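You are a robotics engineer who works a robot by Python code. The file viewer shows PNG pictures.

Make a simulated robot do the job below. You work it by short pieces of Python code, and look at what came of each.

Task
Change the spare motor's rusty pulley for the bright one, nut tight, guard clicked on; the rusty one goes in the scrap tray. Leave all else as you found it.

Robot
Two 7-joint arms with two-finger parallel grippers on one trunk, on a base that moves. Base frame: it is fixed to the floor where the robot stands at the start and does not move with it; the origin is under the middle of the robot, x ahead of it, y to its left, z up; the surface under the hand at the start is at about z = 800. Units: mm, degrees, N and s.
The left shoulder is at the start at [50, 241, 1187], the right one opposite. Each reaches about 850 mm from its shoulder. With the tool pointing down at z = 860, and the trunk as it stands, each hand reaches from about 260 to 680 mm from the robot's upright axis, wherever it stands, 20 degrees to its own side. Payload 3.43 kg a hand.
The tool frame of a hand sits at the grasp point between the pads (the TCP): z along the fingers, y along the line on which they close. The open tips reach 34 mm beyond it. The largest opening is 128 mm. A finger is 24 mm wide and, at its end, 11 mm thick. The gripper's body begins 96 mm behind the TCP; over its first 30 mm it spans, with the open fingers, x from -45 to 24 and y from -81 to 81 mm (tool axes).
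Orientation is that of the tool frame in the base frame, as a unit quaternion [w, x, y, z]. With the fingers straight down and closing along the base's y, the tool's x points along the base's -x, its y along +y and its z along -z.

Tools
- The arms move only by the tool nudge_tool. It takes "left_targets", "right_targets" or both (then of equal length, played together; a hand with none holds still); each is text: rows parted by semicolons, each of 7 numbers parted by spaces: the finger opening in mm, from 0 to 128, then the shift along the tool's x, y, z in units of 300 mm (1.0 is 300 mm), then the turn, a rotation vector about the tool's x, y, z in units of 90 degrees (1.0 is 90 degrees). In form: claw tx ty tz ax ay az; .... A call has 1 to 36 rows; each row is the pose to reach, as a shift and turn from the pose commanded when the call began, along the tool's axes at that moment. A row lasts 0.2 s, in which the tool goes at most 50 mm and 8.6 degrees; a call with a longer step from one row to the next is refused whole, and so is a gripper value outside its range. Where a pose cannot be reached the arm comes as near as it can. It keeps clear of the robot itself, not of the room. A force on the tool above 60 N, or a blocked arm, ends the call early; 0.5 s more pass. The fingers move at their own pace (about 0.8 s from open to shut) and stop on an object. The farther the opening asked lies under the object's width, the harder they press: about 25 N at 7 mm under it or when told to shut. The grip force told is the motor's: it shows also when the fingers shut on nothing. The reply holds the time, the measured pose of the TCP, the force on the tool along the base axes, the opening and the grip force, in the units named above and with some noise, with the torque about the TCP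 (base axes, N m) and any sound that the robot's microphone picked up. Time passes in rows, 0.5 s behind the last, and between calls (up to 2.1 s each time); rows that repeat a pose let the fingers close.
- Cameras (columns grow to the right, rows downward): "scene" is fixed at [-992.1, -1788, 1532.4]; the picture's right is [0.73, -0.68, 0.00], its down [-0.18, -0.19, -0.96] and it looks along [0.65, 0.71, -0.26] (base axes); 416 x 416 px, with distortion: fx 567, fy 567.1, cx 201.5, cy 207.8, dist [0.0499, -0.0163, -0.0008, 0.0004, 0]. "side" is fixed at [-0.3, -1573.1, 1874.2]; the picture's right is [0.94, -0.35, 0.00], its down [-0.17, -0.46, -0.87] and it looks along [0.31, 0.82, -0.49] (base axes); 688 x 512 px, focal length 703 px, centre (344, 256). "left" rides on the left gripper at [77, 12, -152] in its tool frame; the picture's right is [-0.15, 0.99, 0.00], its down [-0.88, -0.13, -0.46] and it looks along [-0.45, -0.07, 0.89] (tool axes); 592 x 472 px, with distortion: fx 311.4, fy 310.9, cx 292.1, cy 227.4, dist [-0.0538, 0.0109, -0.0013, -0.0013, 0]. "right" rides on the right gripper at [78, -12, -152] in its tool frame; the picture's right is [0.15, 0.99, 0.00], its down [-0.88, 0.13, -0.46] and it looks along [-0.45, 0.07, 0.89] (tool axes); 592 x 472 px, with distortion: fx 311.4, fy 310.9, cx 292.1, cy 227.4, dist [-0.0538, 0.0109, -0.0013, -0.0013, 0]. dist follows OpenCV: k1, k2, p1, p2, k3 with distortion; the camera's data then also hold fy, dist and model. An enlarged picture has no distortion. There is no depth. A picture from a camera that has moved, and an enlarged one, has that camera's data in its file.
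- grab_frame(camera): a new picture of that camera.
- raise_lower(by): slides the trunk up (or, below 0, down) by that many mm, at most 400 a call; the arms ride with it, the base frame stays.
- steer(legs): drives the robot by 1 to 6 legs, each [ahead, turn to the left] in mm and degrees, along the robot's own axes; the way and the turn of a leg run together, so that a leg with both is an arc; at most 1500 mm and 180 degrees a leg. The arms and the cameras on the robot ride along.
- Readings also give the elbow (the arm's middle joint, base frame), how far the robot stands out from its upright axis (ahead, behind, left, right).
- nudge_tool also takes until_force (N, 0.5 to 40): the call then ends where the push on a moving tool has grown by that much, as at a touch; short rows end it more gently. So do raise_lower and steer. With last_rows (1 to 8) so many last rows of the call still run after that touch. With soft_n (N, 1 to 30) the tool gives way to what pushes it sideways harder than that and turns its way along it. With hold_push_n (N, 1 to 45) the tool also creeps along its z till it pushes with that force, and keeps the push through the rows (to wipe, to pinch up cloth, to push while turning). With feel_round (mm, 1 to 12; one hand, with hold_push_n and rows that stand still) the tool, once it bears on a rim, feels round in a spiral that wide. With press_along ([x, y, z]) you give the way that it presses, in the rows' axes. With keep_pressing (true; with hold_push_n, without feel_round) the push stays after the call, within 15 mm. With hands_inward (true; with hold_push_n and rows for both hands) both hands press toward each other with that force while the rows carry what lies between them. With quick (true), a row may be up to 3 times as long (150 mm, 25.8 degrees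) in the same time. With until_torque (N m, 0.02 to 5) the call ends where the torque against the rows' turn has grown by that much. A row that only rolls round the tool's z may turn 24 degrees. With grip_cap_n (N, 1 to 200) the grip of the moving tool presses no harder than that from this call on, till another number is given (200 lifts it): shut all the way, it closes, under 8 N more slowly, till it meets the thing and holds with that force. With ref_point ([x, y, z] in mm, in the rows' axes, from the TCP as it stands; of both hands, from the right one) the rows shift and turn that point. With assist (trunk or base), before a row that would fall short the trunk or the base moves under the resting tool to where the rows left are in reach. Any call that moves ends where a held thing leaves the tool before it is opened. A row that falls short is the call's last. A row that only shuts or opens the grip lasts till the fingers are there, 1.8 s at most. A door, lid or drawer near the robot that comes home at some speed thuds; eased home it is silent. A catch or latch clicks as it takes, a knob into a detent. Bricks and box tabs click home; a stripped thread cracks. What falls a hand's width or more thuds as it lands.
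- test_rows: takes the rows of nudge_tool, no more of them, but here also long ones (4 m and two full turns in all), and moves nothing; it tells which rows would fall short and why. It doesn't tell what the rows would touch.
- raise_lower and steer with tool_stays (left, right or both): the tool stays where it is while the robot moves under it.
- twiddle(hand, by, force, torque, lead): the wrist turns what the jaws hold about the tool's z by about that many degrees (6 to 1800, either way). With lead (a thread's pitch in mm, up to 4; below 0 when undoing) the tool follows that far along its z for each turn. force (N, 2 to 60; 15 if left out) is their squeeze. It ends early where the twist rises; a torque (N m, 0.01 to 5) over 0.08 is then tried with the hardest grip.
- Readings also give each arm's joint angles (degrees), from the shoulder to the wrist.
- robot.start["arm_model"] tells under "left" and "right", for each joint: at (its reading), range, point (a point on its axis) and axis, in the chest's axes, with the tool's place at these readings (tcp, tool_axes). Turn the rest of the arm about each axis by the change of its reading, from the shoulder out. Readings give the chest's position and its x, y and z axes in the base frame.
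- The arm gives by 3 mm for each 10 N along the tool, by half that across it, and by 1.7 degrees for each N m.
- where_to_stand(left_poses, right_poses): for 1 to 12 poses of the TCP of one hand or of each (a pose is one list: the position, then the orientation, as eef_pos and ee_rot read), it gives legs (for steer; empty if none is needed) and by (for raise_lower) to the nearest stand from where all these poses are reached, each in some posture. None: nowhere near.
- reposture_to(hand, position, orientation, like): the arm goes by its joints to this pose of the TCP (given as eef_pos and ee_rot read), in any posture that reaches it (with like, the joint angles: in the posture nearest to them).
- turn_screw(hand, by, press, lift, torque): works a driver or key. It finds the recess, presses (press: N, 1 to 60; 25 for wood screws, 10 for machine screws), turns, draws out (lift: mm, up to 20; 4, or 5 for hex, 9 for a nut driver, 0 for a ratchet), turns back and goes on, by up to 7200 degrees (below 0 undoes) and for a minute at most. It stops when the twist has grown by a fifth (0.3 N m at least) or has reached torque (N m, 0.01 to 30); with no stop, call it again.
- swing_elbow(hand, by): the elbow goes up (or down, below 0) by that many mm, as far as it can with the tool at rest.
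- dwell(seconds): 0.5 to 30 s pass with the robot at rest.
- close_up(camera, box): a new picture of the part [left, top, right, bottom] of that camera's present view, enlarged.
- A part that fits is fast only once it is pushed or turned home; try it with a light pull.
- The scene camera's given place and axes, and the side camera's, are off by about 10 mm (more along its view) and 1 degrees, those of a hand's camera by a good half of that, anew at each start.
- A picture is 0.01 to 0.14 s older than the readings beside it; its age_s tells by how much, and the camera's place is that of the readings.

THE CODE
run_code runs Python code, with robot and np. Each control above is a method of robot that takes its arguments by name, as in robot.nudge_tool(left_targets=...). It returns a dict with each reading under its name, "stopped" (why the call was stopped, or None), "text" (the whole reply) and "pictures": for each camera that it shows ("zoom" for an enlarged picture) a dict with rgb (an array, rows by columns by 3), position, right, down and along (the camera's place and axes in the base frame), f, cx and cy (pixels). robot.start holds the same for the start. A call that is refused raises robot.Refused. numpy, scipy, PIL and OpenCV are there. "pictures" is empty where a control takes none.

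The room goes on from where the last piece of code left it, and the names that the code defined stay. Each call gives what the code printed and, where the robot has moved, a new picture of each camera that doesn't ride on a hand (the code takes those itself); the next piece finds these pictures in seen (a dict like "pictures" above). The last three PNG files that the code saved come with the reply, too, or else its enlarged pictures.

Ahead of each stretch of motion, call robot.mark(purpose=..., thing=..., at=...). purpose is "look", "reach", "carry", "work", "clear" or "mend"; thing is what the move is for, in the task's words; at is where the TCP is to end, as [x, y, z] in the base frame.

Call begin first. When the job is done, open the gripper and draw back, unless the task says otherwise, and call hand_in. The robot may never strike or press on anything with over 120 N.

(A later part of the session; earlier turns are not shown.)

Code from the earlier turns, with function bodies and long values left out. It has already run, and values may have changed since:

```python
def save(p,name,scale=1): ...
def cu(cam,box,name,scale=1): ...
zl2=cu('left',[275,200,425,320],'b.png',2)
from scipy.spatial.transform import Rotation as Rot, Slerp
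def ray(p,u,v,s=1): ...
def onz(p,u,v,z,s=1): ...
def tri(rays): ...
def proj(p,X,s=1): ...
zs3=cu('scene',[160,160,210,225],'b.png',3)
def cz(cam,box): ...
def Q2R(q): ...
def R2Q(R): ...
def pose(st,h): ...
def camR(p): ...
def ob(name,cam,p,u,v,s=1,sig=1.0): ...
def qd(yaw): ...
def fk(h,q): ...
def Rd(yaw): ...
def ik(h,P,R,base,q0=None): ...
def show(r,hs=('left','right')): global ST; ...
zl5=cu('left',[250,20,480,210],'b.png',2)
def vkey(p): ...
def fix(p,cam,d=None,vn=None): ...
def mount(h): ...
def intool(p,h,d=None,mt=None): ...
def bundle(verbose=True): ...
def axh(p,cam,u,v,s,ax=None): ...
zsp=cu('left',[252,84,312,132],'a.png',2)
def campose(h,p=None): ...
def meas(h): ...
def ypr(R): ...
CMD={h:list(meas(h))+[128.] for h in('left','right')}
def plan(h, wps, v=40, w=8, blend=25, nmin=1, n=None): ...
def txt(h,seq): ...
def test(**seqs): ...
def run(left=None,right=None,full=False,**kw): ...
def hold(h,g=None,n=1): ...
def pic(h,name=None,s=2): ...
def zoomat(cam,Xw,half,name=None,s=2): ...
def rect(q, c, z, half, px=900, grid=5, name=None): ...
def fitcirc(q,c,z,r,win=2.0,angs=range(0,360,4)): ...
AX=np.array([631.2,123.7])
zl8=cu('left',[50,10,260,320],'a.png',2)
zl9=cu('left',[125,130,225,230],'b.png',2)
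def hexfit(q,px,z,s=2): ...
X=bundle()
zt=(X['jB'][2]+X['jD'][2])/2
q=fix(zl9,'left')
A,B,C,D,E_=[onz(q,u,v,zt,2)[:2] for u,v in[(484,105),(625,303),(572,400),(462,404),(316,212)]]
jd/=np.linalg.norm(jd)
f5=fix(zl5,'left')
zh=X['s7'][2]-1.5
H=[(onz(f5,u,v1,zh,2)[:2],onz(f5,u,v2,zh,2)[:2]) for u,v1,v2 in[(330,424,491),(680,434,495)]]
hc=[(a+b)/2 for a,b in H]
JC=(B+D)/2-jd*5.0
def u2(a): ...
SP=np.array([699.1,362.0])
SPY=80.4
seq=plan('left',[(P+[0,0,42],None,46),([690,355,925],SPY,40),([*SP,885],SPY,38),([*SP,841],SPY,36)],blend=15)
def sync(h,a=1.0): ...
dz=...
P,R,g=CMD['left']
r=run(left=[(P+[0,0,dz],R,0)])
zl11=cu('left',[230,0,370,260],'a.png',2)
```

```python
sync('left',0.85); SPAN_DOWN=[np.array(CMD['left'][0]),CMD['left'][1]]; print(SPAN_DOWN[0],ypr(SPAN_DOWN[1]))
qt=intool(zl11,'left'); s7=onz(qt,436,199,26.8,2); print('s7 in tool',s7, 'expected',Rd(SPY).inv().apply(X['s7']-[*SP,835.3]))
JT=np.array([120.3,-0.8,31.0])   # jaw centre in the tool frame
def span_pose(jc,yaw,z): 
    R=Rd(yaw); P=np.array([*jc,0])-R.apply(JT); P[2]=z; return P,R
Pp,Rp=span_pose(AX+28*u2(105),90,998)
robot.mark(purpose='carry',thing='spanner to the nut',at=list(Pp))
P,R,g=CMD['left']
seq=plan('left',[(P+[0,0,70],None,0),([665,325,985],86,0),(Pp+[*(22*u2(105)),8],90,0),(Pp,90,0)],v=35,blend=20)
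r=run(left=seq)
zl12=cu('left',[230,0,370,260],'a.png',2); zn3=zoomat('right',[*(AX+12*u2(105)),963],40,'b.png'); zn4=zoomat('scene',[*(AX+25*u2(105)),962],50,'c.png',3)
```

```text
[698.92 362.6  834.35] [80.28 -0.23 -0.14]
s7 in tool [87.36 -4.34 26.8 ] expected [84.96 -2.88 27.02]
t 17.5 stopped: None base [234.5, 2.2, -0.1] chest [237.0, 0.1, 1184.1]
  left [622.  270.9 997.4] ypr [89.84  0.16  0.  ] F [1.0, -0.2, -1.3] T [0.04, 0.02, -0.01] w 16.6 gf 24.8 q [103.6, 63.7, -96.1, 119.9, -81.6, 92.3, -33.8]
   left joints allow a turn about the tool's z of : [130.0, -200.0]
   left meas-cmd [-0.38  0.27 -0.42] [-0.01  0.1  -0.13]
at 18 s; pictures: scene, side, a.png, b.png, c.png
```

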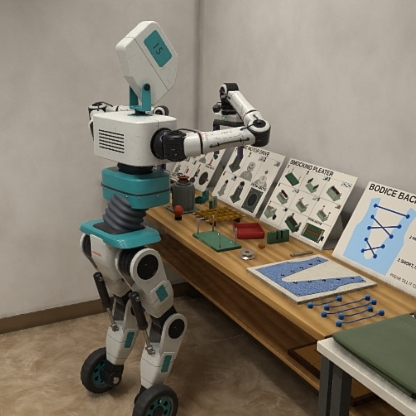

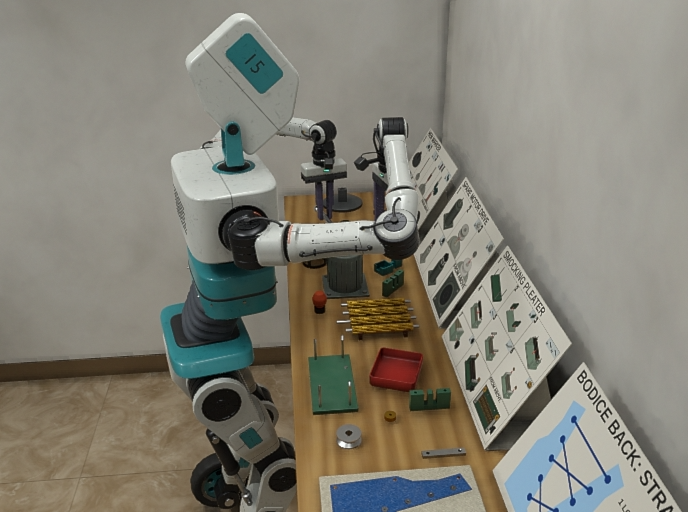

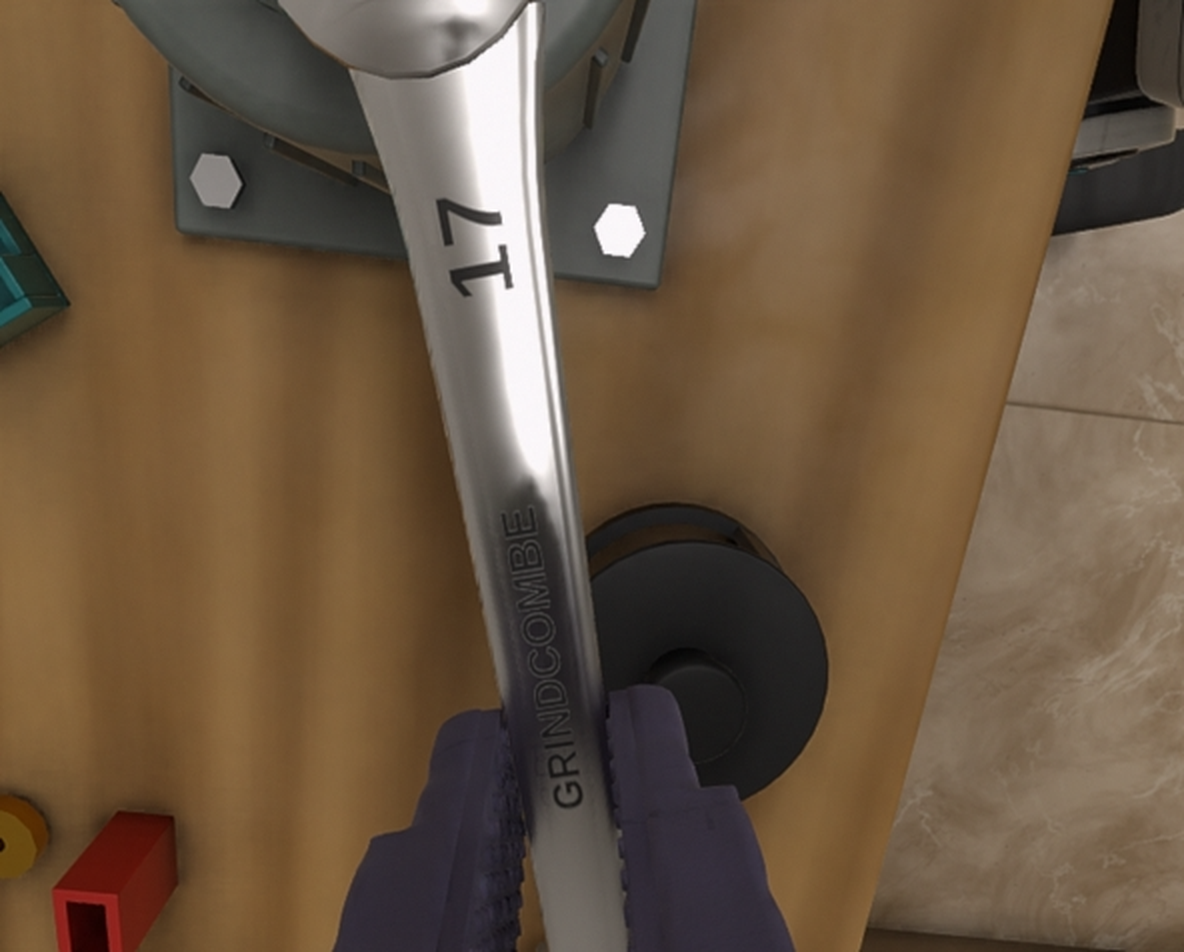

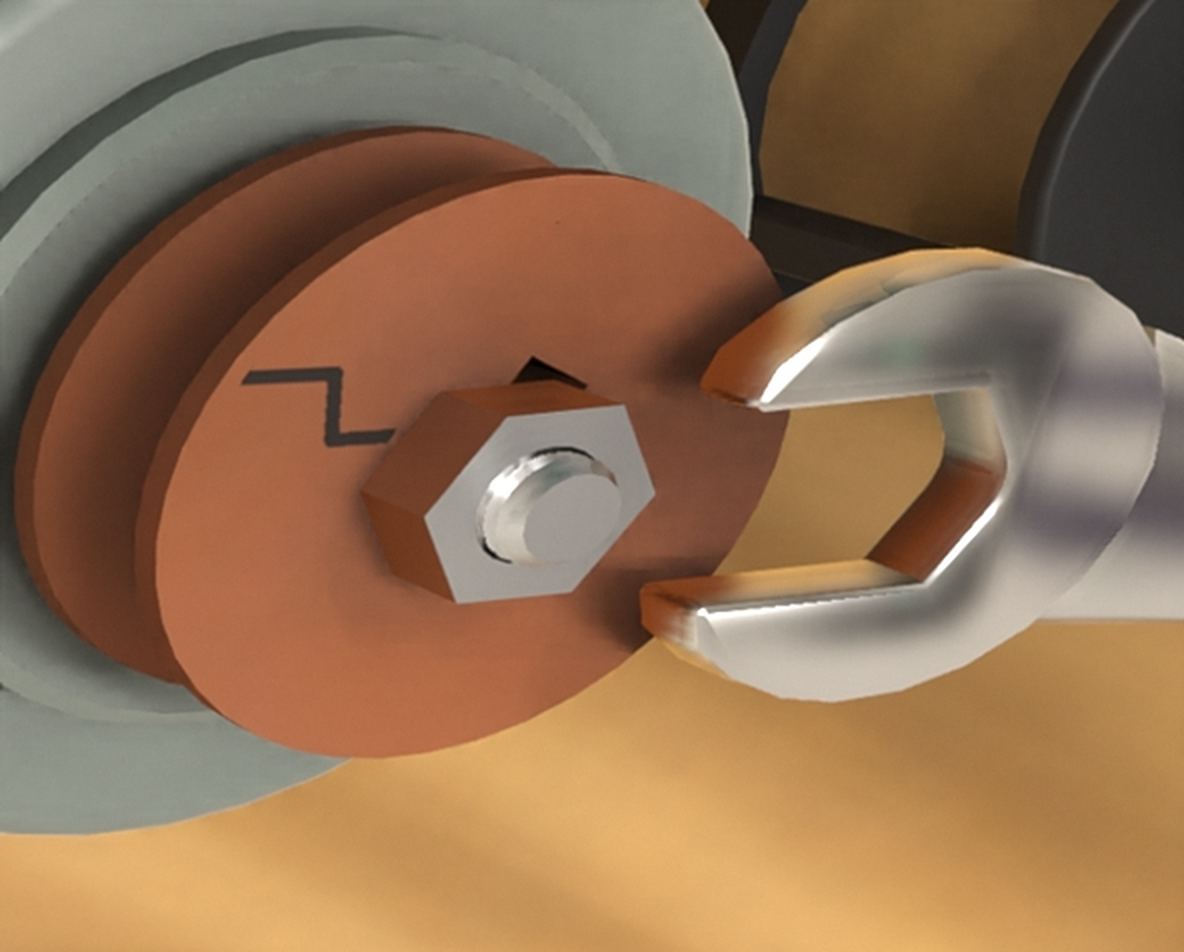

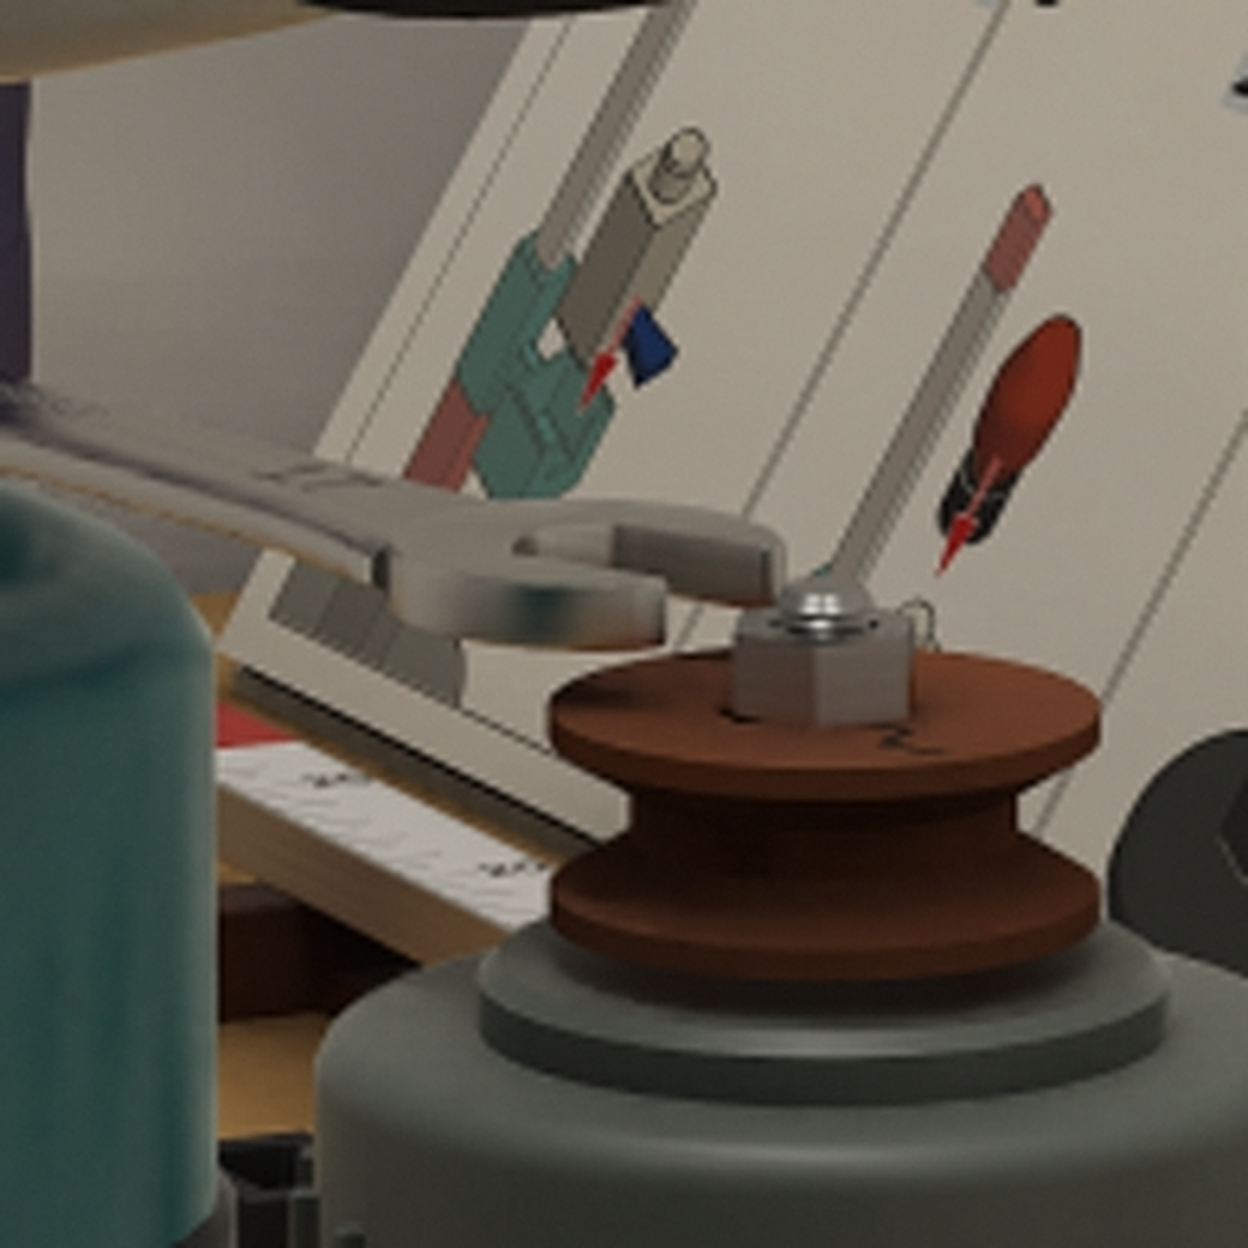

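```python
def anchor(q,u,v,s,Xw):
    o,d=ray(q,u,v,s); Xw=np.array(Xw,float); e=(Xw-o)-d*((Xw-o)@d); q=dict(q); q['position']=o+e; return q
ZN=966.5; ZP=958.5
q=fix(zn3,'right'); npx=[(510,417),(625,405),(656,493),(573,591),(457,603),(425,516)]
c,a,rr=hexfit(q,npx,ZN); print(c,a,rr); q['position']=q['position']+[*(AX-c),0]
qs=anchor(fix(zn4,'scene'),825.5,709,3,[*AX,ZP])
print('nut corner',tri([ray(q,510,417,2),ray(qs,815,645,3)]),tri([ray(q,444,392,2),ray(qs,815,727,3)]))
pts={}
for n,a_,b_ in [('Atop',(762,410),(664,580)),('Abot',(703,390),(664,643)),('Etop',(699,608),(770,540)),('Ebot',(646,584),(770,605)),('Dtop',(925,581),(612,525))]:
    pts[n]=tri([ray(q,*a_,2),ray(qs,*b_,3)]); print(n,pts[n])
zt=np.mean([pts[n][0][2] for n in('Atop','Etop','Dtop')])
A,B,D,E_=[onz(q,u,v,zt,2)[:2] for u,v in[(762,409),(992,388),(925,581),(699,608)]]
jd=(B-A)/np.linalg.norm(B-A)+(D-E_)/np.linalg.norm(D-E_); jd/=np.linalg.norm(jd); JCn=(B+D)/2-5*jd
print(zt,'dir',np.degrees(np.arctan2(jd[1],jd[0])),'gap',np.cross(jd,B-D),np.cross(jd,A-E_),'JC along/lat',(JCn-AX)@u2(105),(JCn-AX)@u2(195),'mouth lat',((A+E_)/2-AX)@u2(195))
```

```text
[631.17 124.21] 44.73163144955326 [9.7  9.77 9.78 9.83 9.88 9.87]
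nut corner (array([624.08, 116.69, 967.02]), [0.2, 0.2]) (array([624.15, 116.84, 958.86]), [0.1, 0.1])
Atop (array([619.63, 134.12, 971.07]), [0.2, 0.2])
Abot (array([619.64, 134.1 , 964.79]), [0.2, 0.2])
Etop (array([636.59, 137.85, 971.94]), [0.5, 0.5])
Ebot (array([636.6 , 138.06, 965.48]), [0.3, 0.3])
Dtop (array([631.65, 156.47, 971.13]), [0.1, 0.1])
971.3824895903368 dir 105.15558939472444 gap 17.194454286318766 17.840737257677286 JC along/lat 26.305573458820568 -0.23205521516802563 mouth lat -0.269921099026936
at 18 s; pictures: none, as the robot has not moved
```

```python
P,R,g=CMD['left']; JT=np.r_[R.inv().apply(np.r_[JCn,0]-np.r_[P[:2],0])[:2],30]; print(JT)
ZS=P[2]-5.3
rows=[(*span_pose(AX+d*u2(105),90,z),0) for d,z in((24,ZS+2.5),(21,ZS+0.3),(17,ZS),(13,ZS),(9,ZS),(5,ZS),(2,ZS),(0.4,ZS))]
robot.mark(purpose='work',thing='nut',at=list(rows[-1][0]))
r=run(left=rows,until_force=6)
zn3=zoomat('right',[*(AX+12*u2(105)),963],40,'b.png'); zn4=zoomat('scene',[*(AX+25*u2(105)),962],50,'c.png',3)
```

```text
[121.88  -1.46  30.  ]
t 19.5 stopped: None base [234.4, 2.3, -0.1] chest [236.7, 0.4, 1184.2]
  left [629.6 246.8 993.1] ypr [89.51  0.16 -0.16] F [-1.8, 1.9, -0.8] T [0.07, 0.05, -0.24] w 16.6 gf 25.4 q [104.1, 58.8, -97.9, 118.6, -81.4, 90.3, -31.0]
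   left joints allow a turn about the tool's z of : [140.0, -200.0]
   left meas-cmd [ 0.65  0.38 -0.08] [-0.11  0.14 -0.52]
at 20 s; pictures: scene, side, b.png, c.png
```

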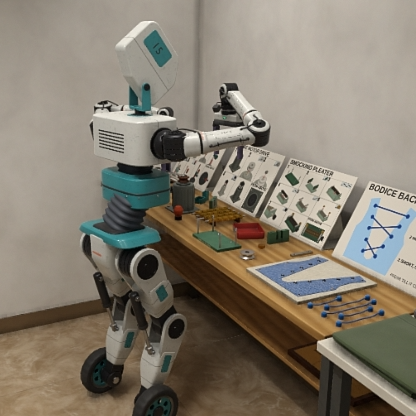

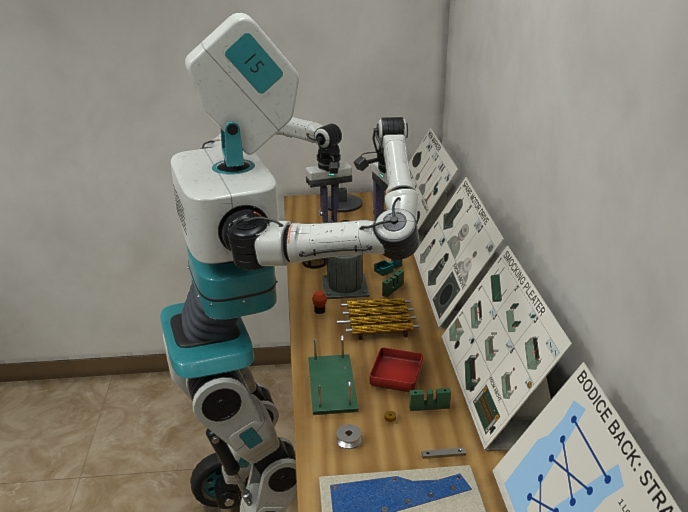

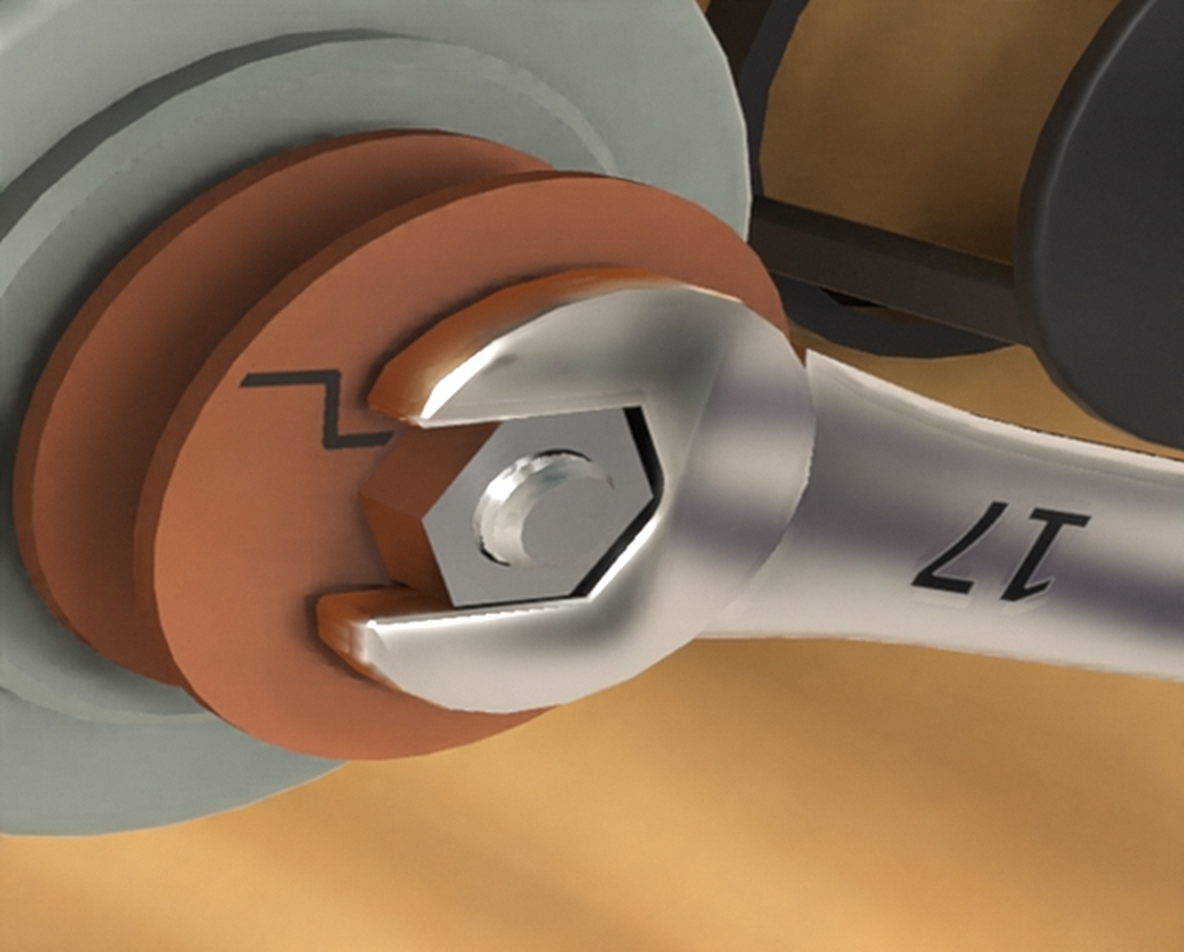

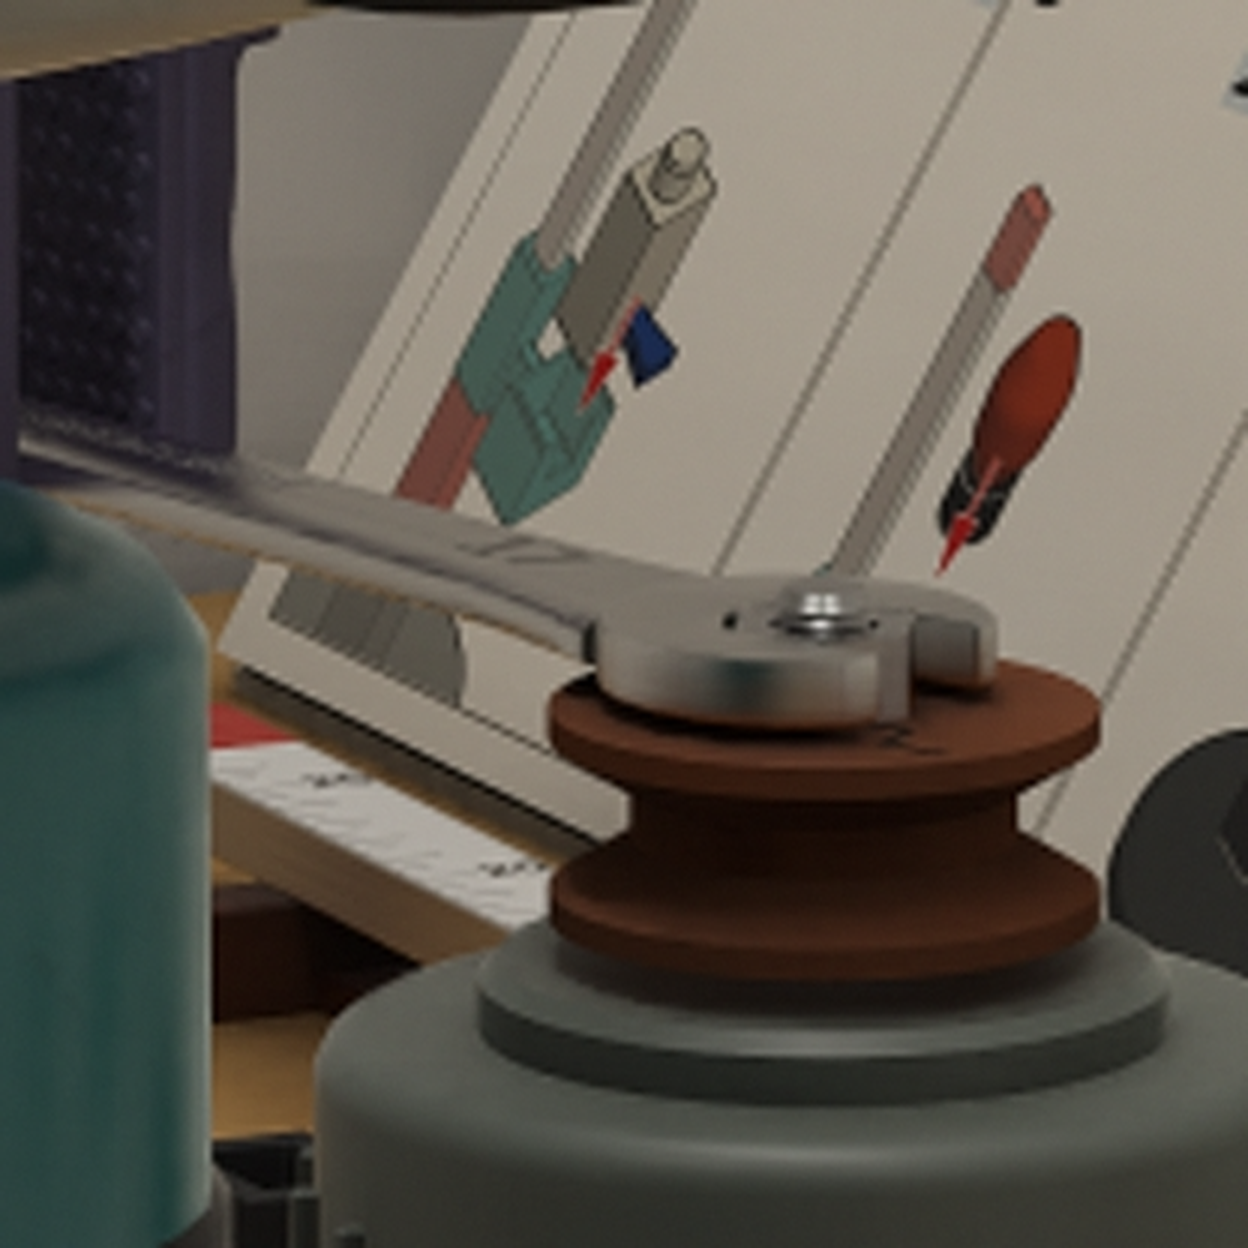

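```python
def ntq(r,h='left'):
    P=np.array(r[h+'_eef_pos']); F=np.array(r[h+'_force']); d=(P[:2]-AX)/1000
    return r[h+'_wrist_torque'][2]+d[0]*F[1]-d[1]*F[0]
def turn(y1,step=2.2,off=0.4,**kw):
    y0=ypr(CMD['left'][1])[0]; n=int(np.ceil(abs(y1-y0)/step))
    rows=[(*span_pose(AX+off*u2(y+15),y,ZS),0) for y in np.linspace(y0,y1,n+1)[1:]]
    r=run(left=rows,**kw); print('torque on tool about nut',round(ntq(r),2)); return r
robot.mark(purpose='work',thing='nut',at=list(span_pose(AX,125,ZS)[0]))
r=turn(100,until_force=35)
zn3=zoomat('right',[*(AX+12*u2(105)),963],40,'b.png'); zl12=cu('left',[230,0,370,260],'a.png',2)
```

```text
t 21.0 stopped: None base [234.5, 2.2, -0.1] chest [237.6, -0.3, 1183.3]
  left [612.1 244.7 991.6] ypr [98.92 -0.5  -0.12] F [5.8, 1.7, -3.8] T [0.1, -0.14, -0.47] w 17.0 gf 25.1 q [104.5, 60.8, -97.6, 123.4, -81.8, 90.2, -18.7]
   left joints allow a turn about the tool's z of : [150.0, -190.0]
   left meas-cmd [ 4.05  0.43 -0.39] [-0.05 -0.51 -1.09]
torque on tool about nut -1.2
at 21 s; pictures: scene, side, b.png, a.png
```

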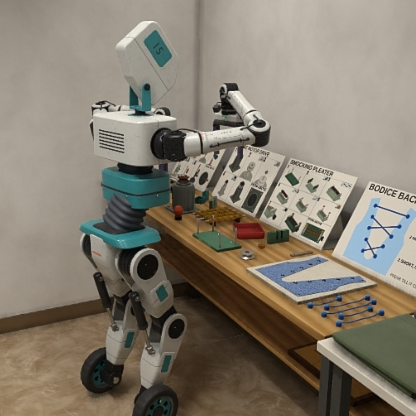

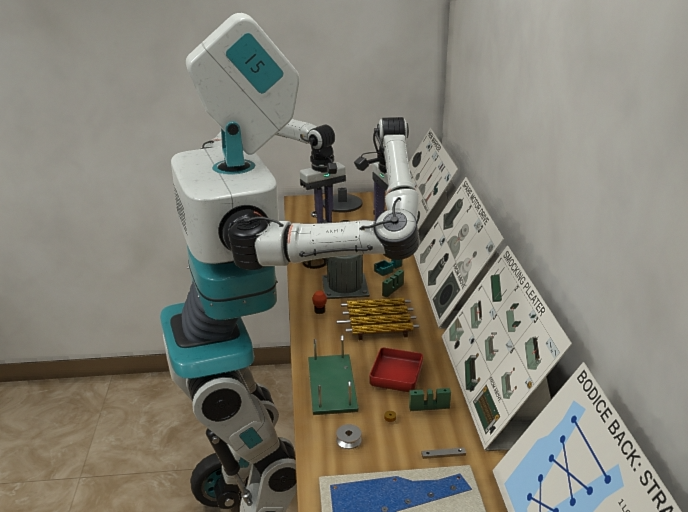

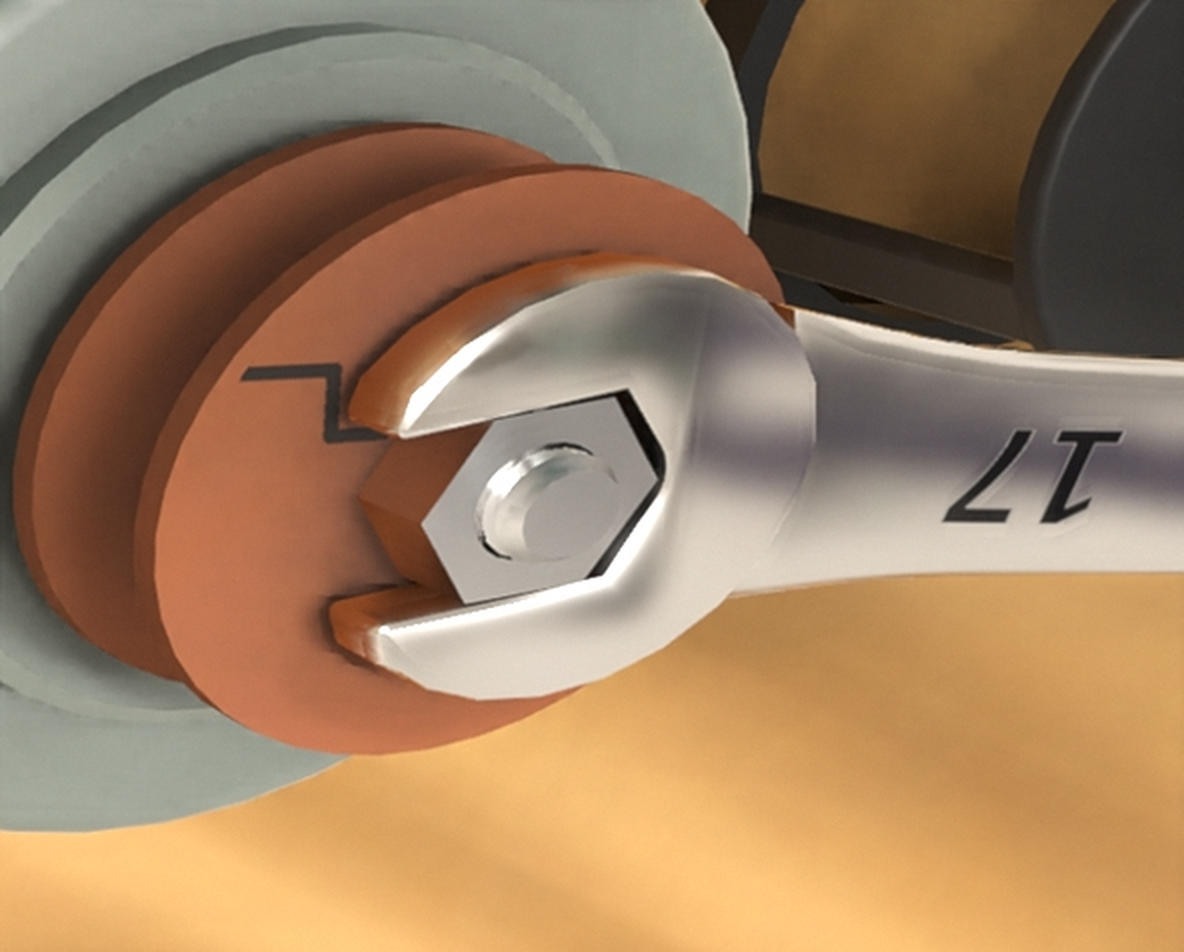

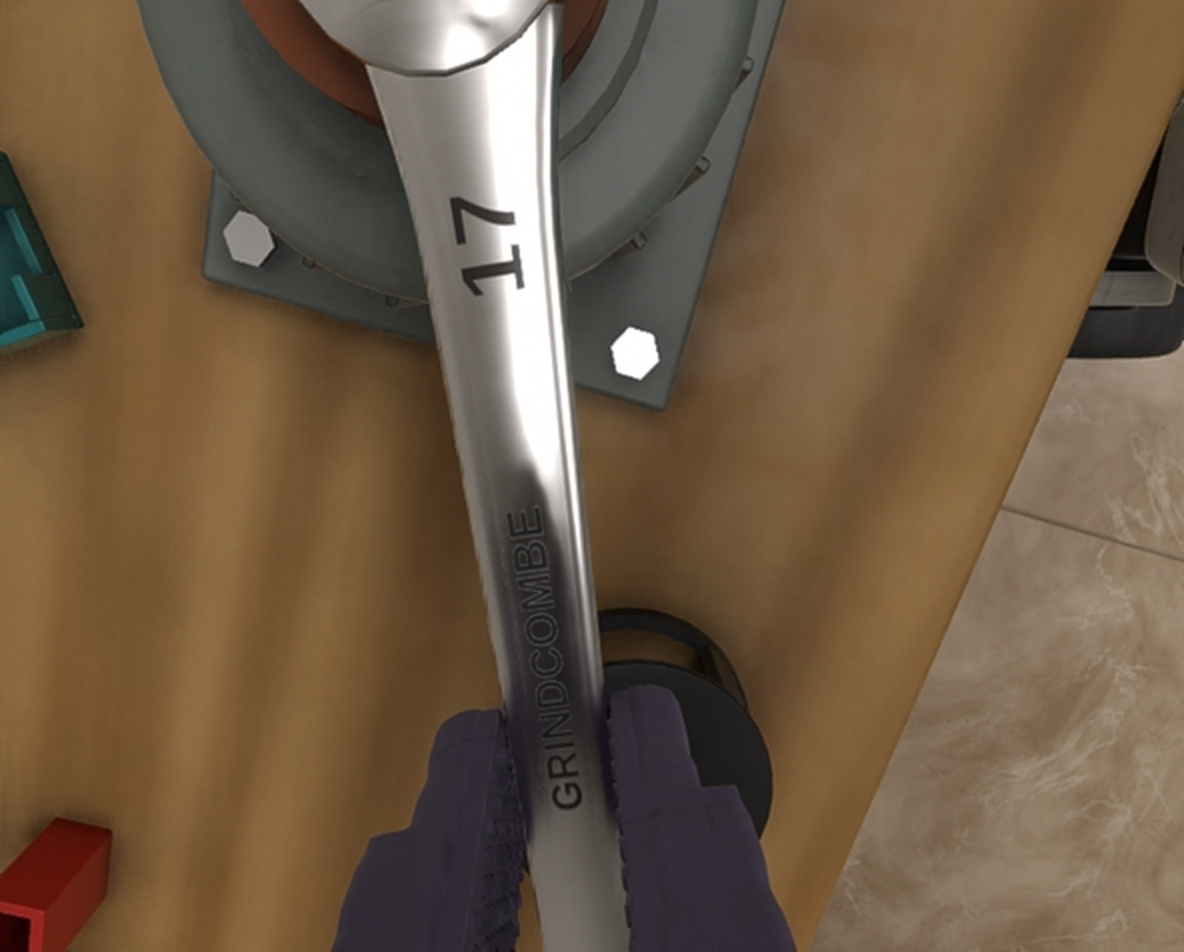

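```python
print(hexfit(fix(zn3,'right'),[(494,421),(615,394),(659,476),(588,578),(466,604),(421,524)],ZN))
r=turn(115,step=2.5)
zn3=zoomat('right',[*(AX+12*u2(105)),963],40,'b.png')
```

```text
(array([630.55, 124.08]), np.float64(51.89745500387308), array([ 9.75,  9.93,  9.82,  9.92, 10.  ,  9.92]))
t 22.7 stopped: None base [234.4, 2.3, -0.1] chest [236.8, 0.4, 1184.3]
  left [578.9 235.7 992.8] ypr [114.5   -0.06   0.1 ] F [-1.4, 4.1, -0.2] T [0.12, -0.05, -0.31] w 17.0 gf 25.2 q [105.1, 61.9, -97.1, 129.9, -80.7, 90.4, 2.4]
   left joints allow a turn about the tool's z of : [170.0, -170.0]
   left meas-cmd [ 1.72  1.08 -0.17] [ 0.12 -0.09 -0.47]
torque on tool about nut -0.37
at 23 s; pictures: scene, side, b.png
```

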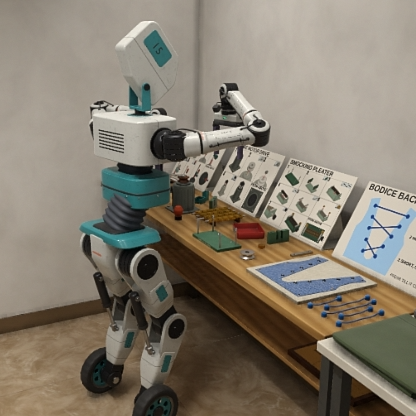

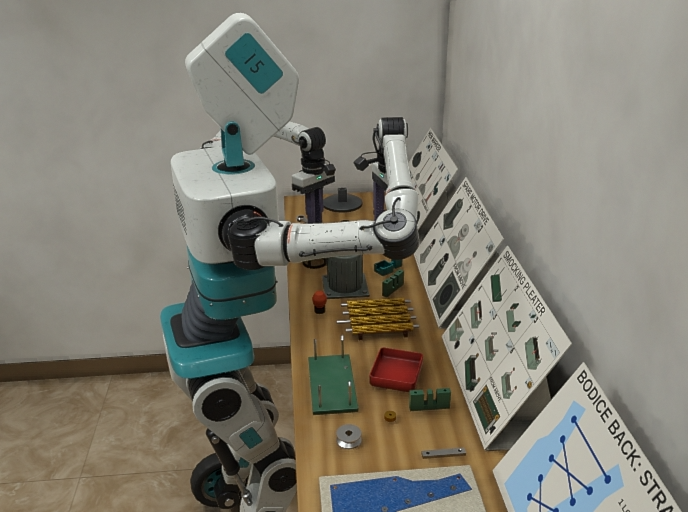

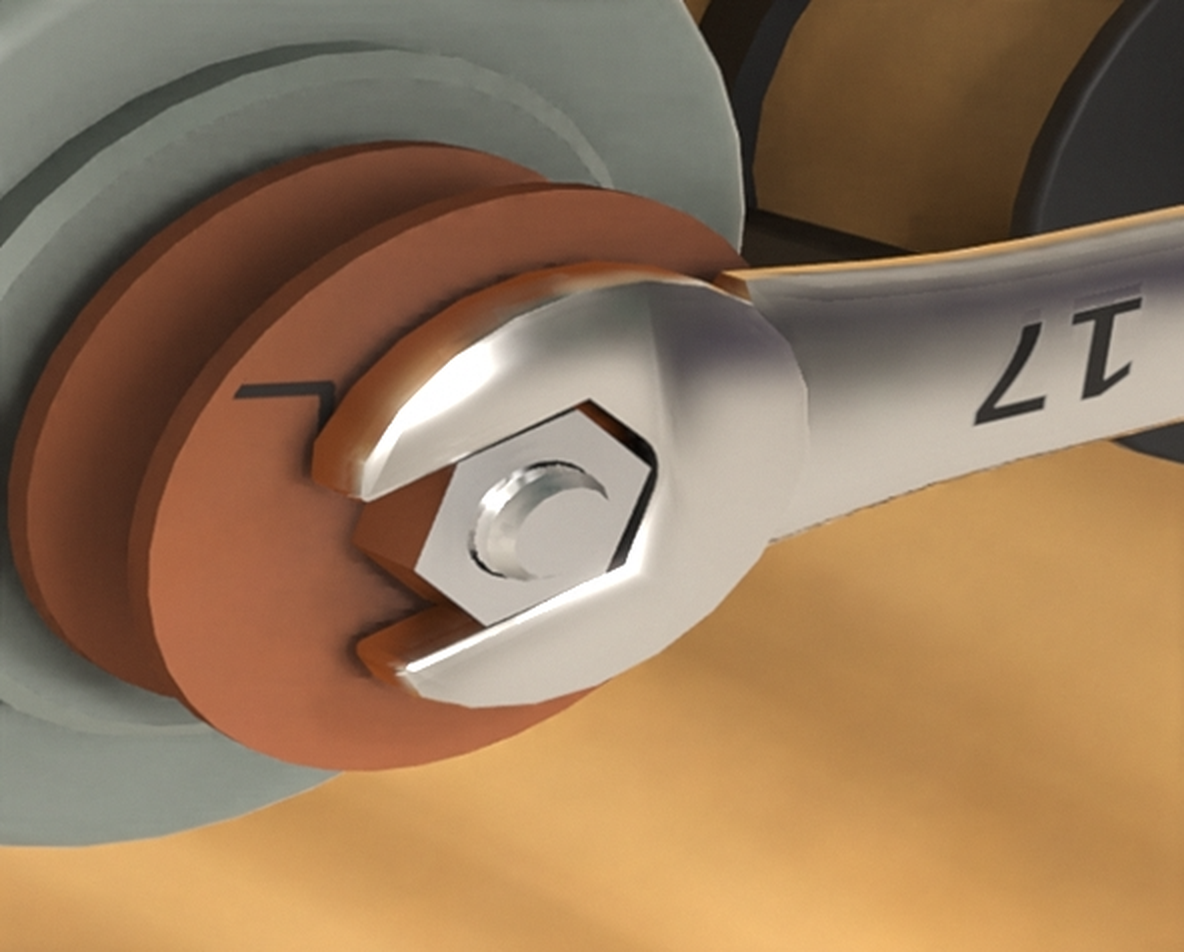

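```python
print(hexfit(fix(zn3,'right'),[(457,463),(574,409),(651,467),(607,570),(486,626),(414,569)],ZN))
rows=[(*span_pose(AX+0.4*u2(y+15),y,ZS),0) for y in (118,122,126,128,127)]
rows+=[(*span_pose(AX+d*u2(141.5),126.5,ZS+dz),0) for d,dz in((4,0.2),(12,0.5),(22,1.5),(30,6))]
test(left=rows)
r=run(left=rows)
zn3=zoomat('right',[*(AX+12*u2(105)),963],40,'b.png'); zl12=cu('left',[230,0,370,260],'a.png',2)
```

```text
(array([631.75, 123.9 ]), np.float64(7.770560784857662), array([9.72, 9.77, 9.9 , 9.75, 9.95, 9.83]))
every row is in reach
t 24.9 stopped: None base [234.4, 2.3, -0.1] chest [236.7, 0.2, 1184.3]
  left [533.6 238.8 997.3] ypr [126.77   0.15  -0.05] F [-0.2, 0.5, -2.2] T [0.06, 0.04, 0.0] w 16.6 gf 24.9 q [106.5, 67.2, -95.3, 139.0, -78.3, 91.7, 18.7]
   left joints allow a turn about the tool's z of : [190.0, -150.0]
   left meas-cmd [-0.31 -0.15 -0.89] [-0.06  0.1   0.3 ]
at 25 s; pictures: scene, side, b.png, a.png
```

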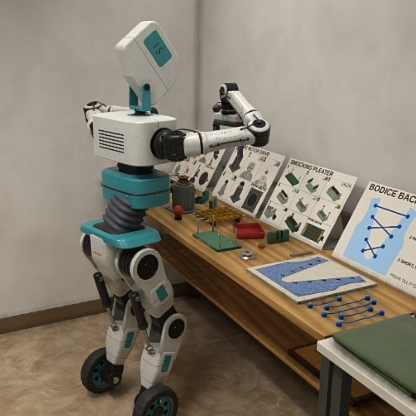

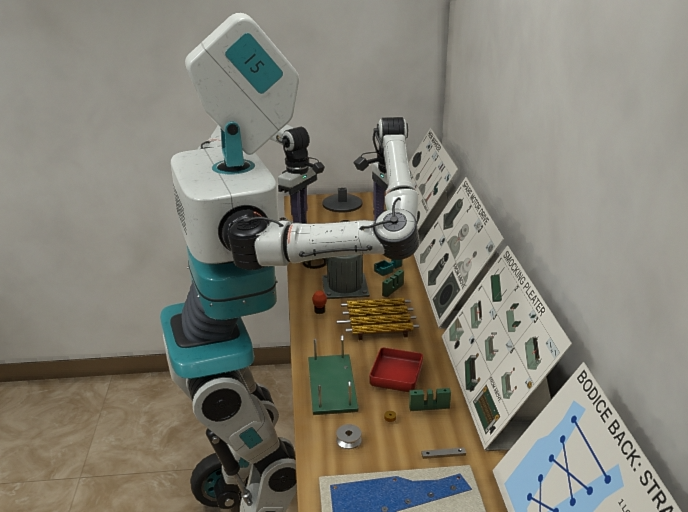

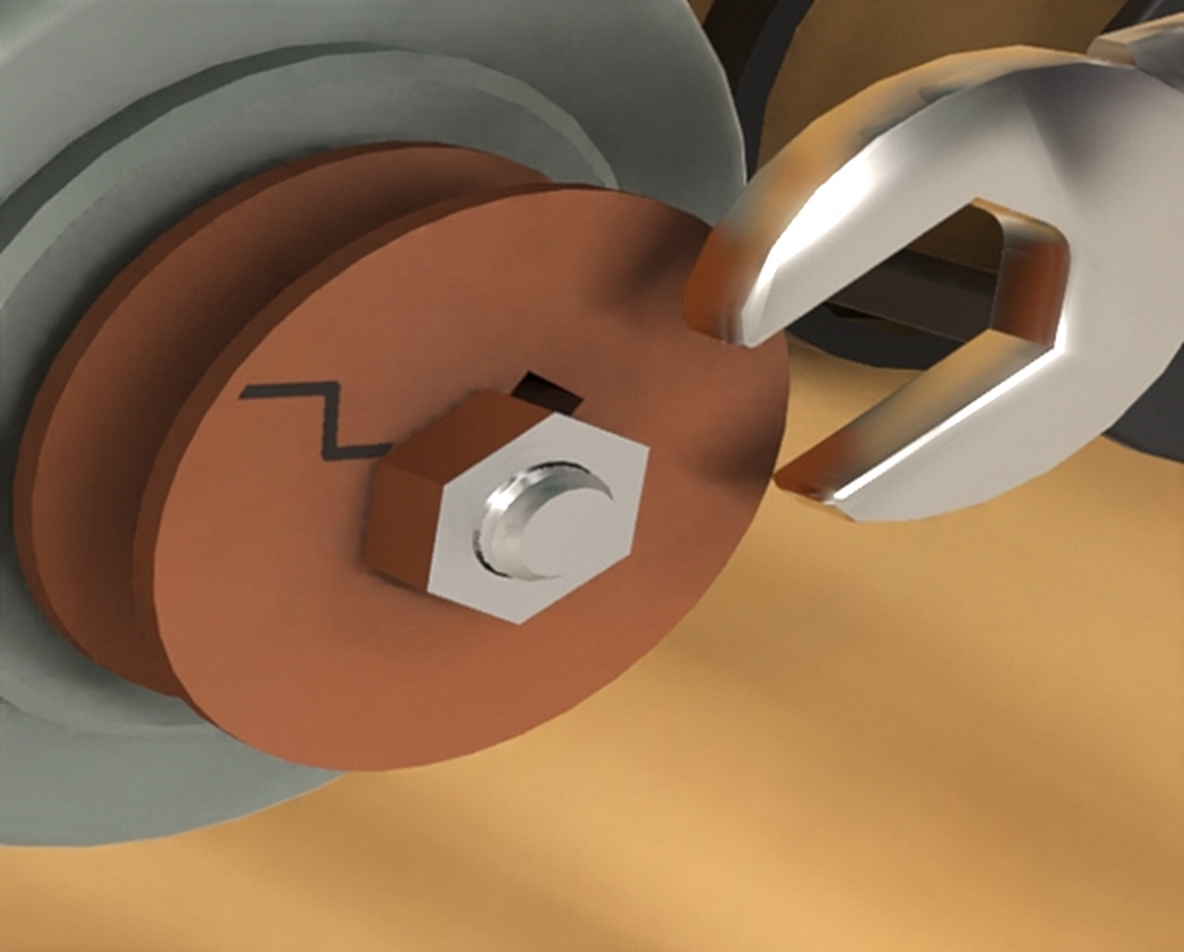

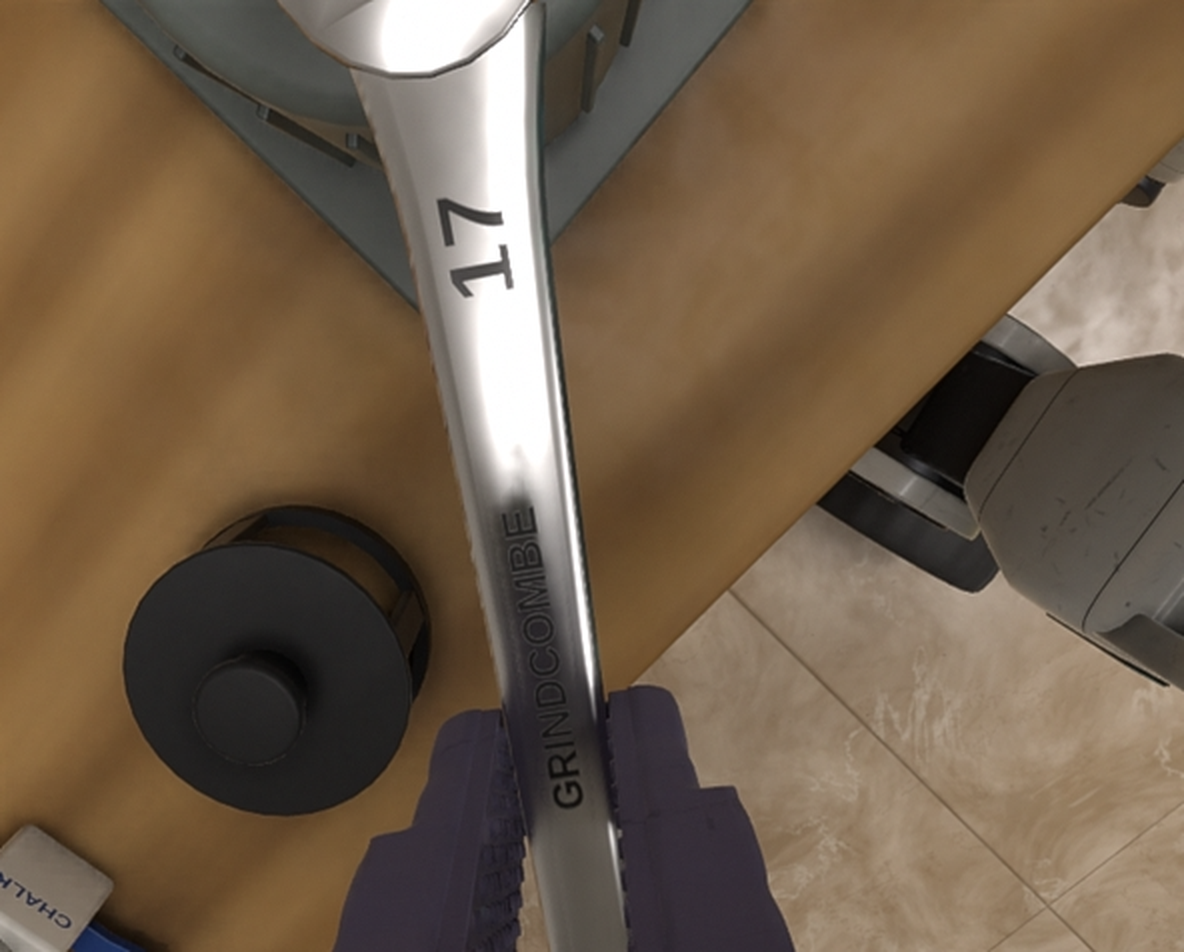

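```python
c,a,rr=hexfit(fix(zn3,'right'),[(443,487),(555,412),(649,448),(631,554),(521,625),(427,591)],ZN); print(c,a,rr)
sync('right',0.5); print(CMD['right'][0],ypr(CMD['right'][1]))
psi=a-60
sl=plan('left',[([590,385,1010],105,0)],v=35)
sr=plan('right',[([645,0,1085],psi*0.5,80),([*AX,1040],psi,40),([*AX,1008],psi,32)],v=35)
print(len(sl),len(sr)); test(left=sl+[sl[-1]]*(len(sr)-len(sl)),right=sr)
robot.mark(purpose='reach',thing='nut',at=[*AX,993])
r=run(left=sl,right=sr)
R2=pic('right','r.png'); zr8=zoomat('right',[*AX,965],40,'b.png'); zn4=zoomat('scene',[*AX,962],50,'c.png',3)
```

```text
[631.88 124.11] 20.758996575580777 [9.9  9.94 9.8  9.95 9.9  9.85]
[ 657.62 -133.04 1118.26] [-0.1   0.02  0.  ]
6 10
every row is in reach
t 27.3 stopped: None base [234.4, 2.2, -0.1] chest [236.2, 0.3, 1183.4]
  left [ 589.8  383.8 1008.8] ypr [105.27   0.09   0.07] F [-0.1, 1.5, -1.7] T [0.06, -0.01, 0.0] w 16.6 gf 24.8 q [105.5, 83.4, -93.9, 119.7, -82.8, 99.1, -37.8]
  right [ 633.5  124.1 1008.6] ypr [-39.41   0.04  -0.11] F [1.1, 0.0, -0.3] T [-0.01, -0.04, -0.02] w 32.3 gf 0.1 q [100.8, -9.5, -90.9, 75.2, -79.1, 90.2, -56.3]
   left joints allow a turn about the tool's z of : [130.0, -210.0]
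   right joints allow a turn about the tool's z of : [230.0, -110.0]
   left meas-cmd [ 0.6  -1.19 -1.08] [0.1  0.03 0.27]
   right meas-cmd [1.66 0.08 0.29] [-0.14  0.1  -0.07]
at 27 s; pictures: scene, side, r.png, b.png, c.png
```

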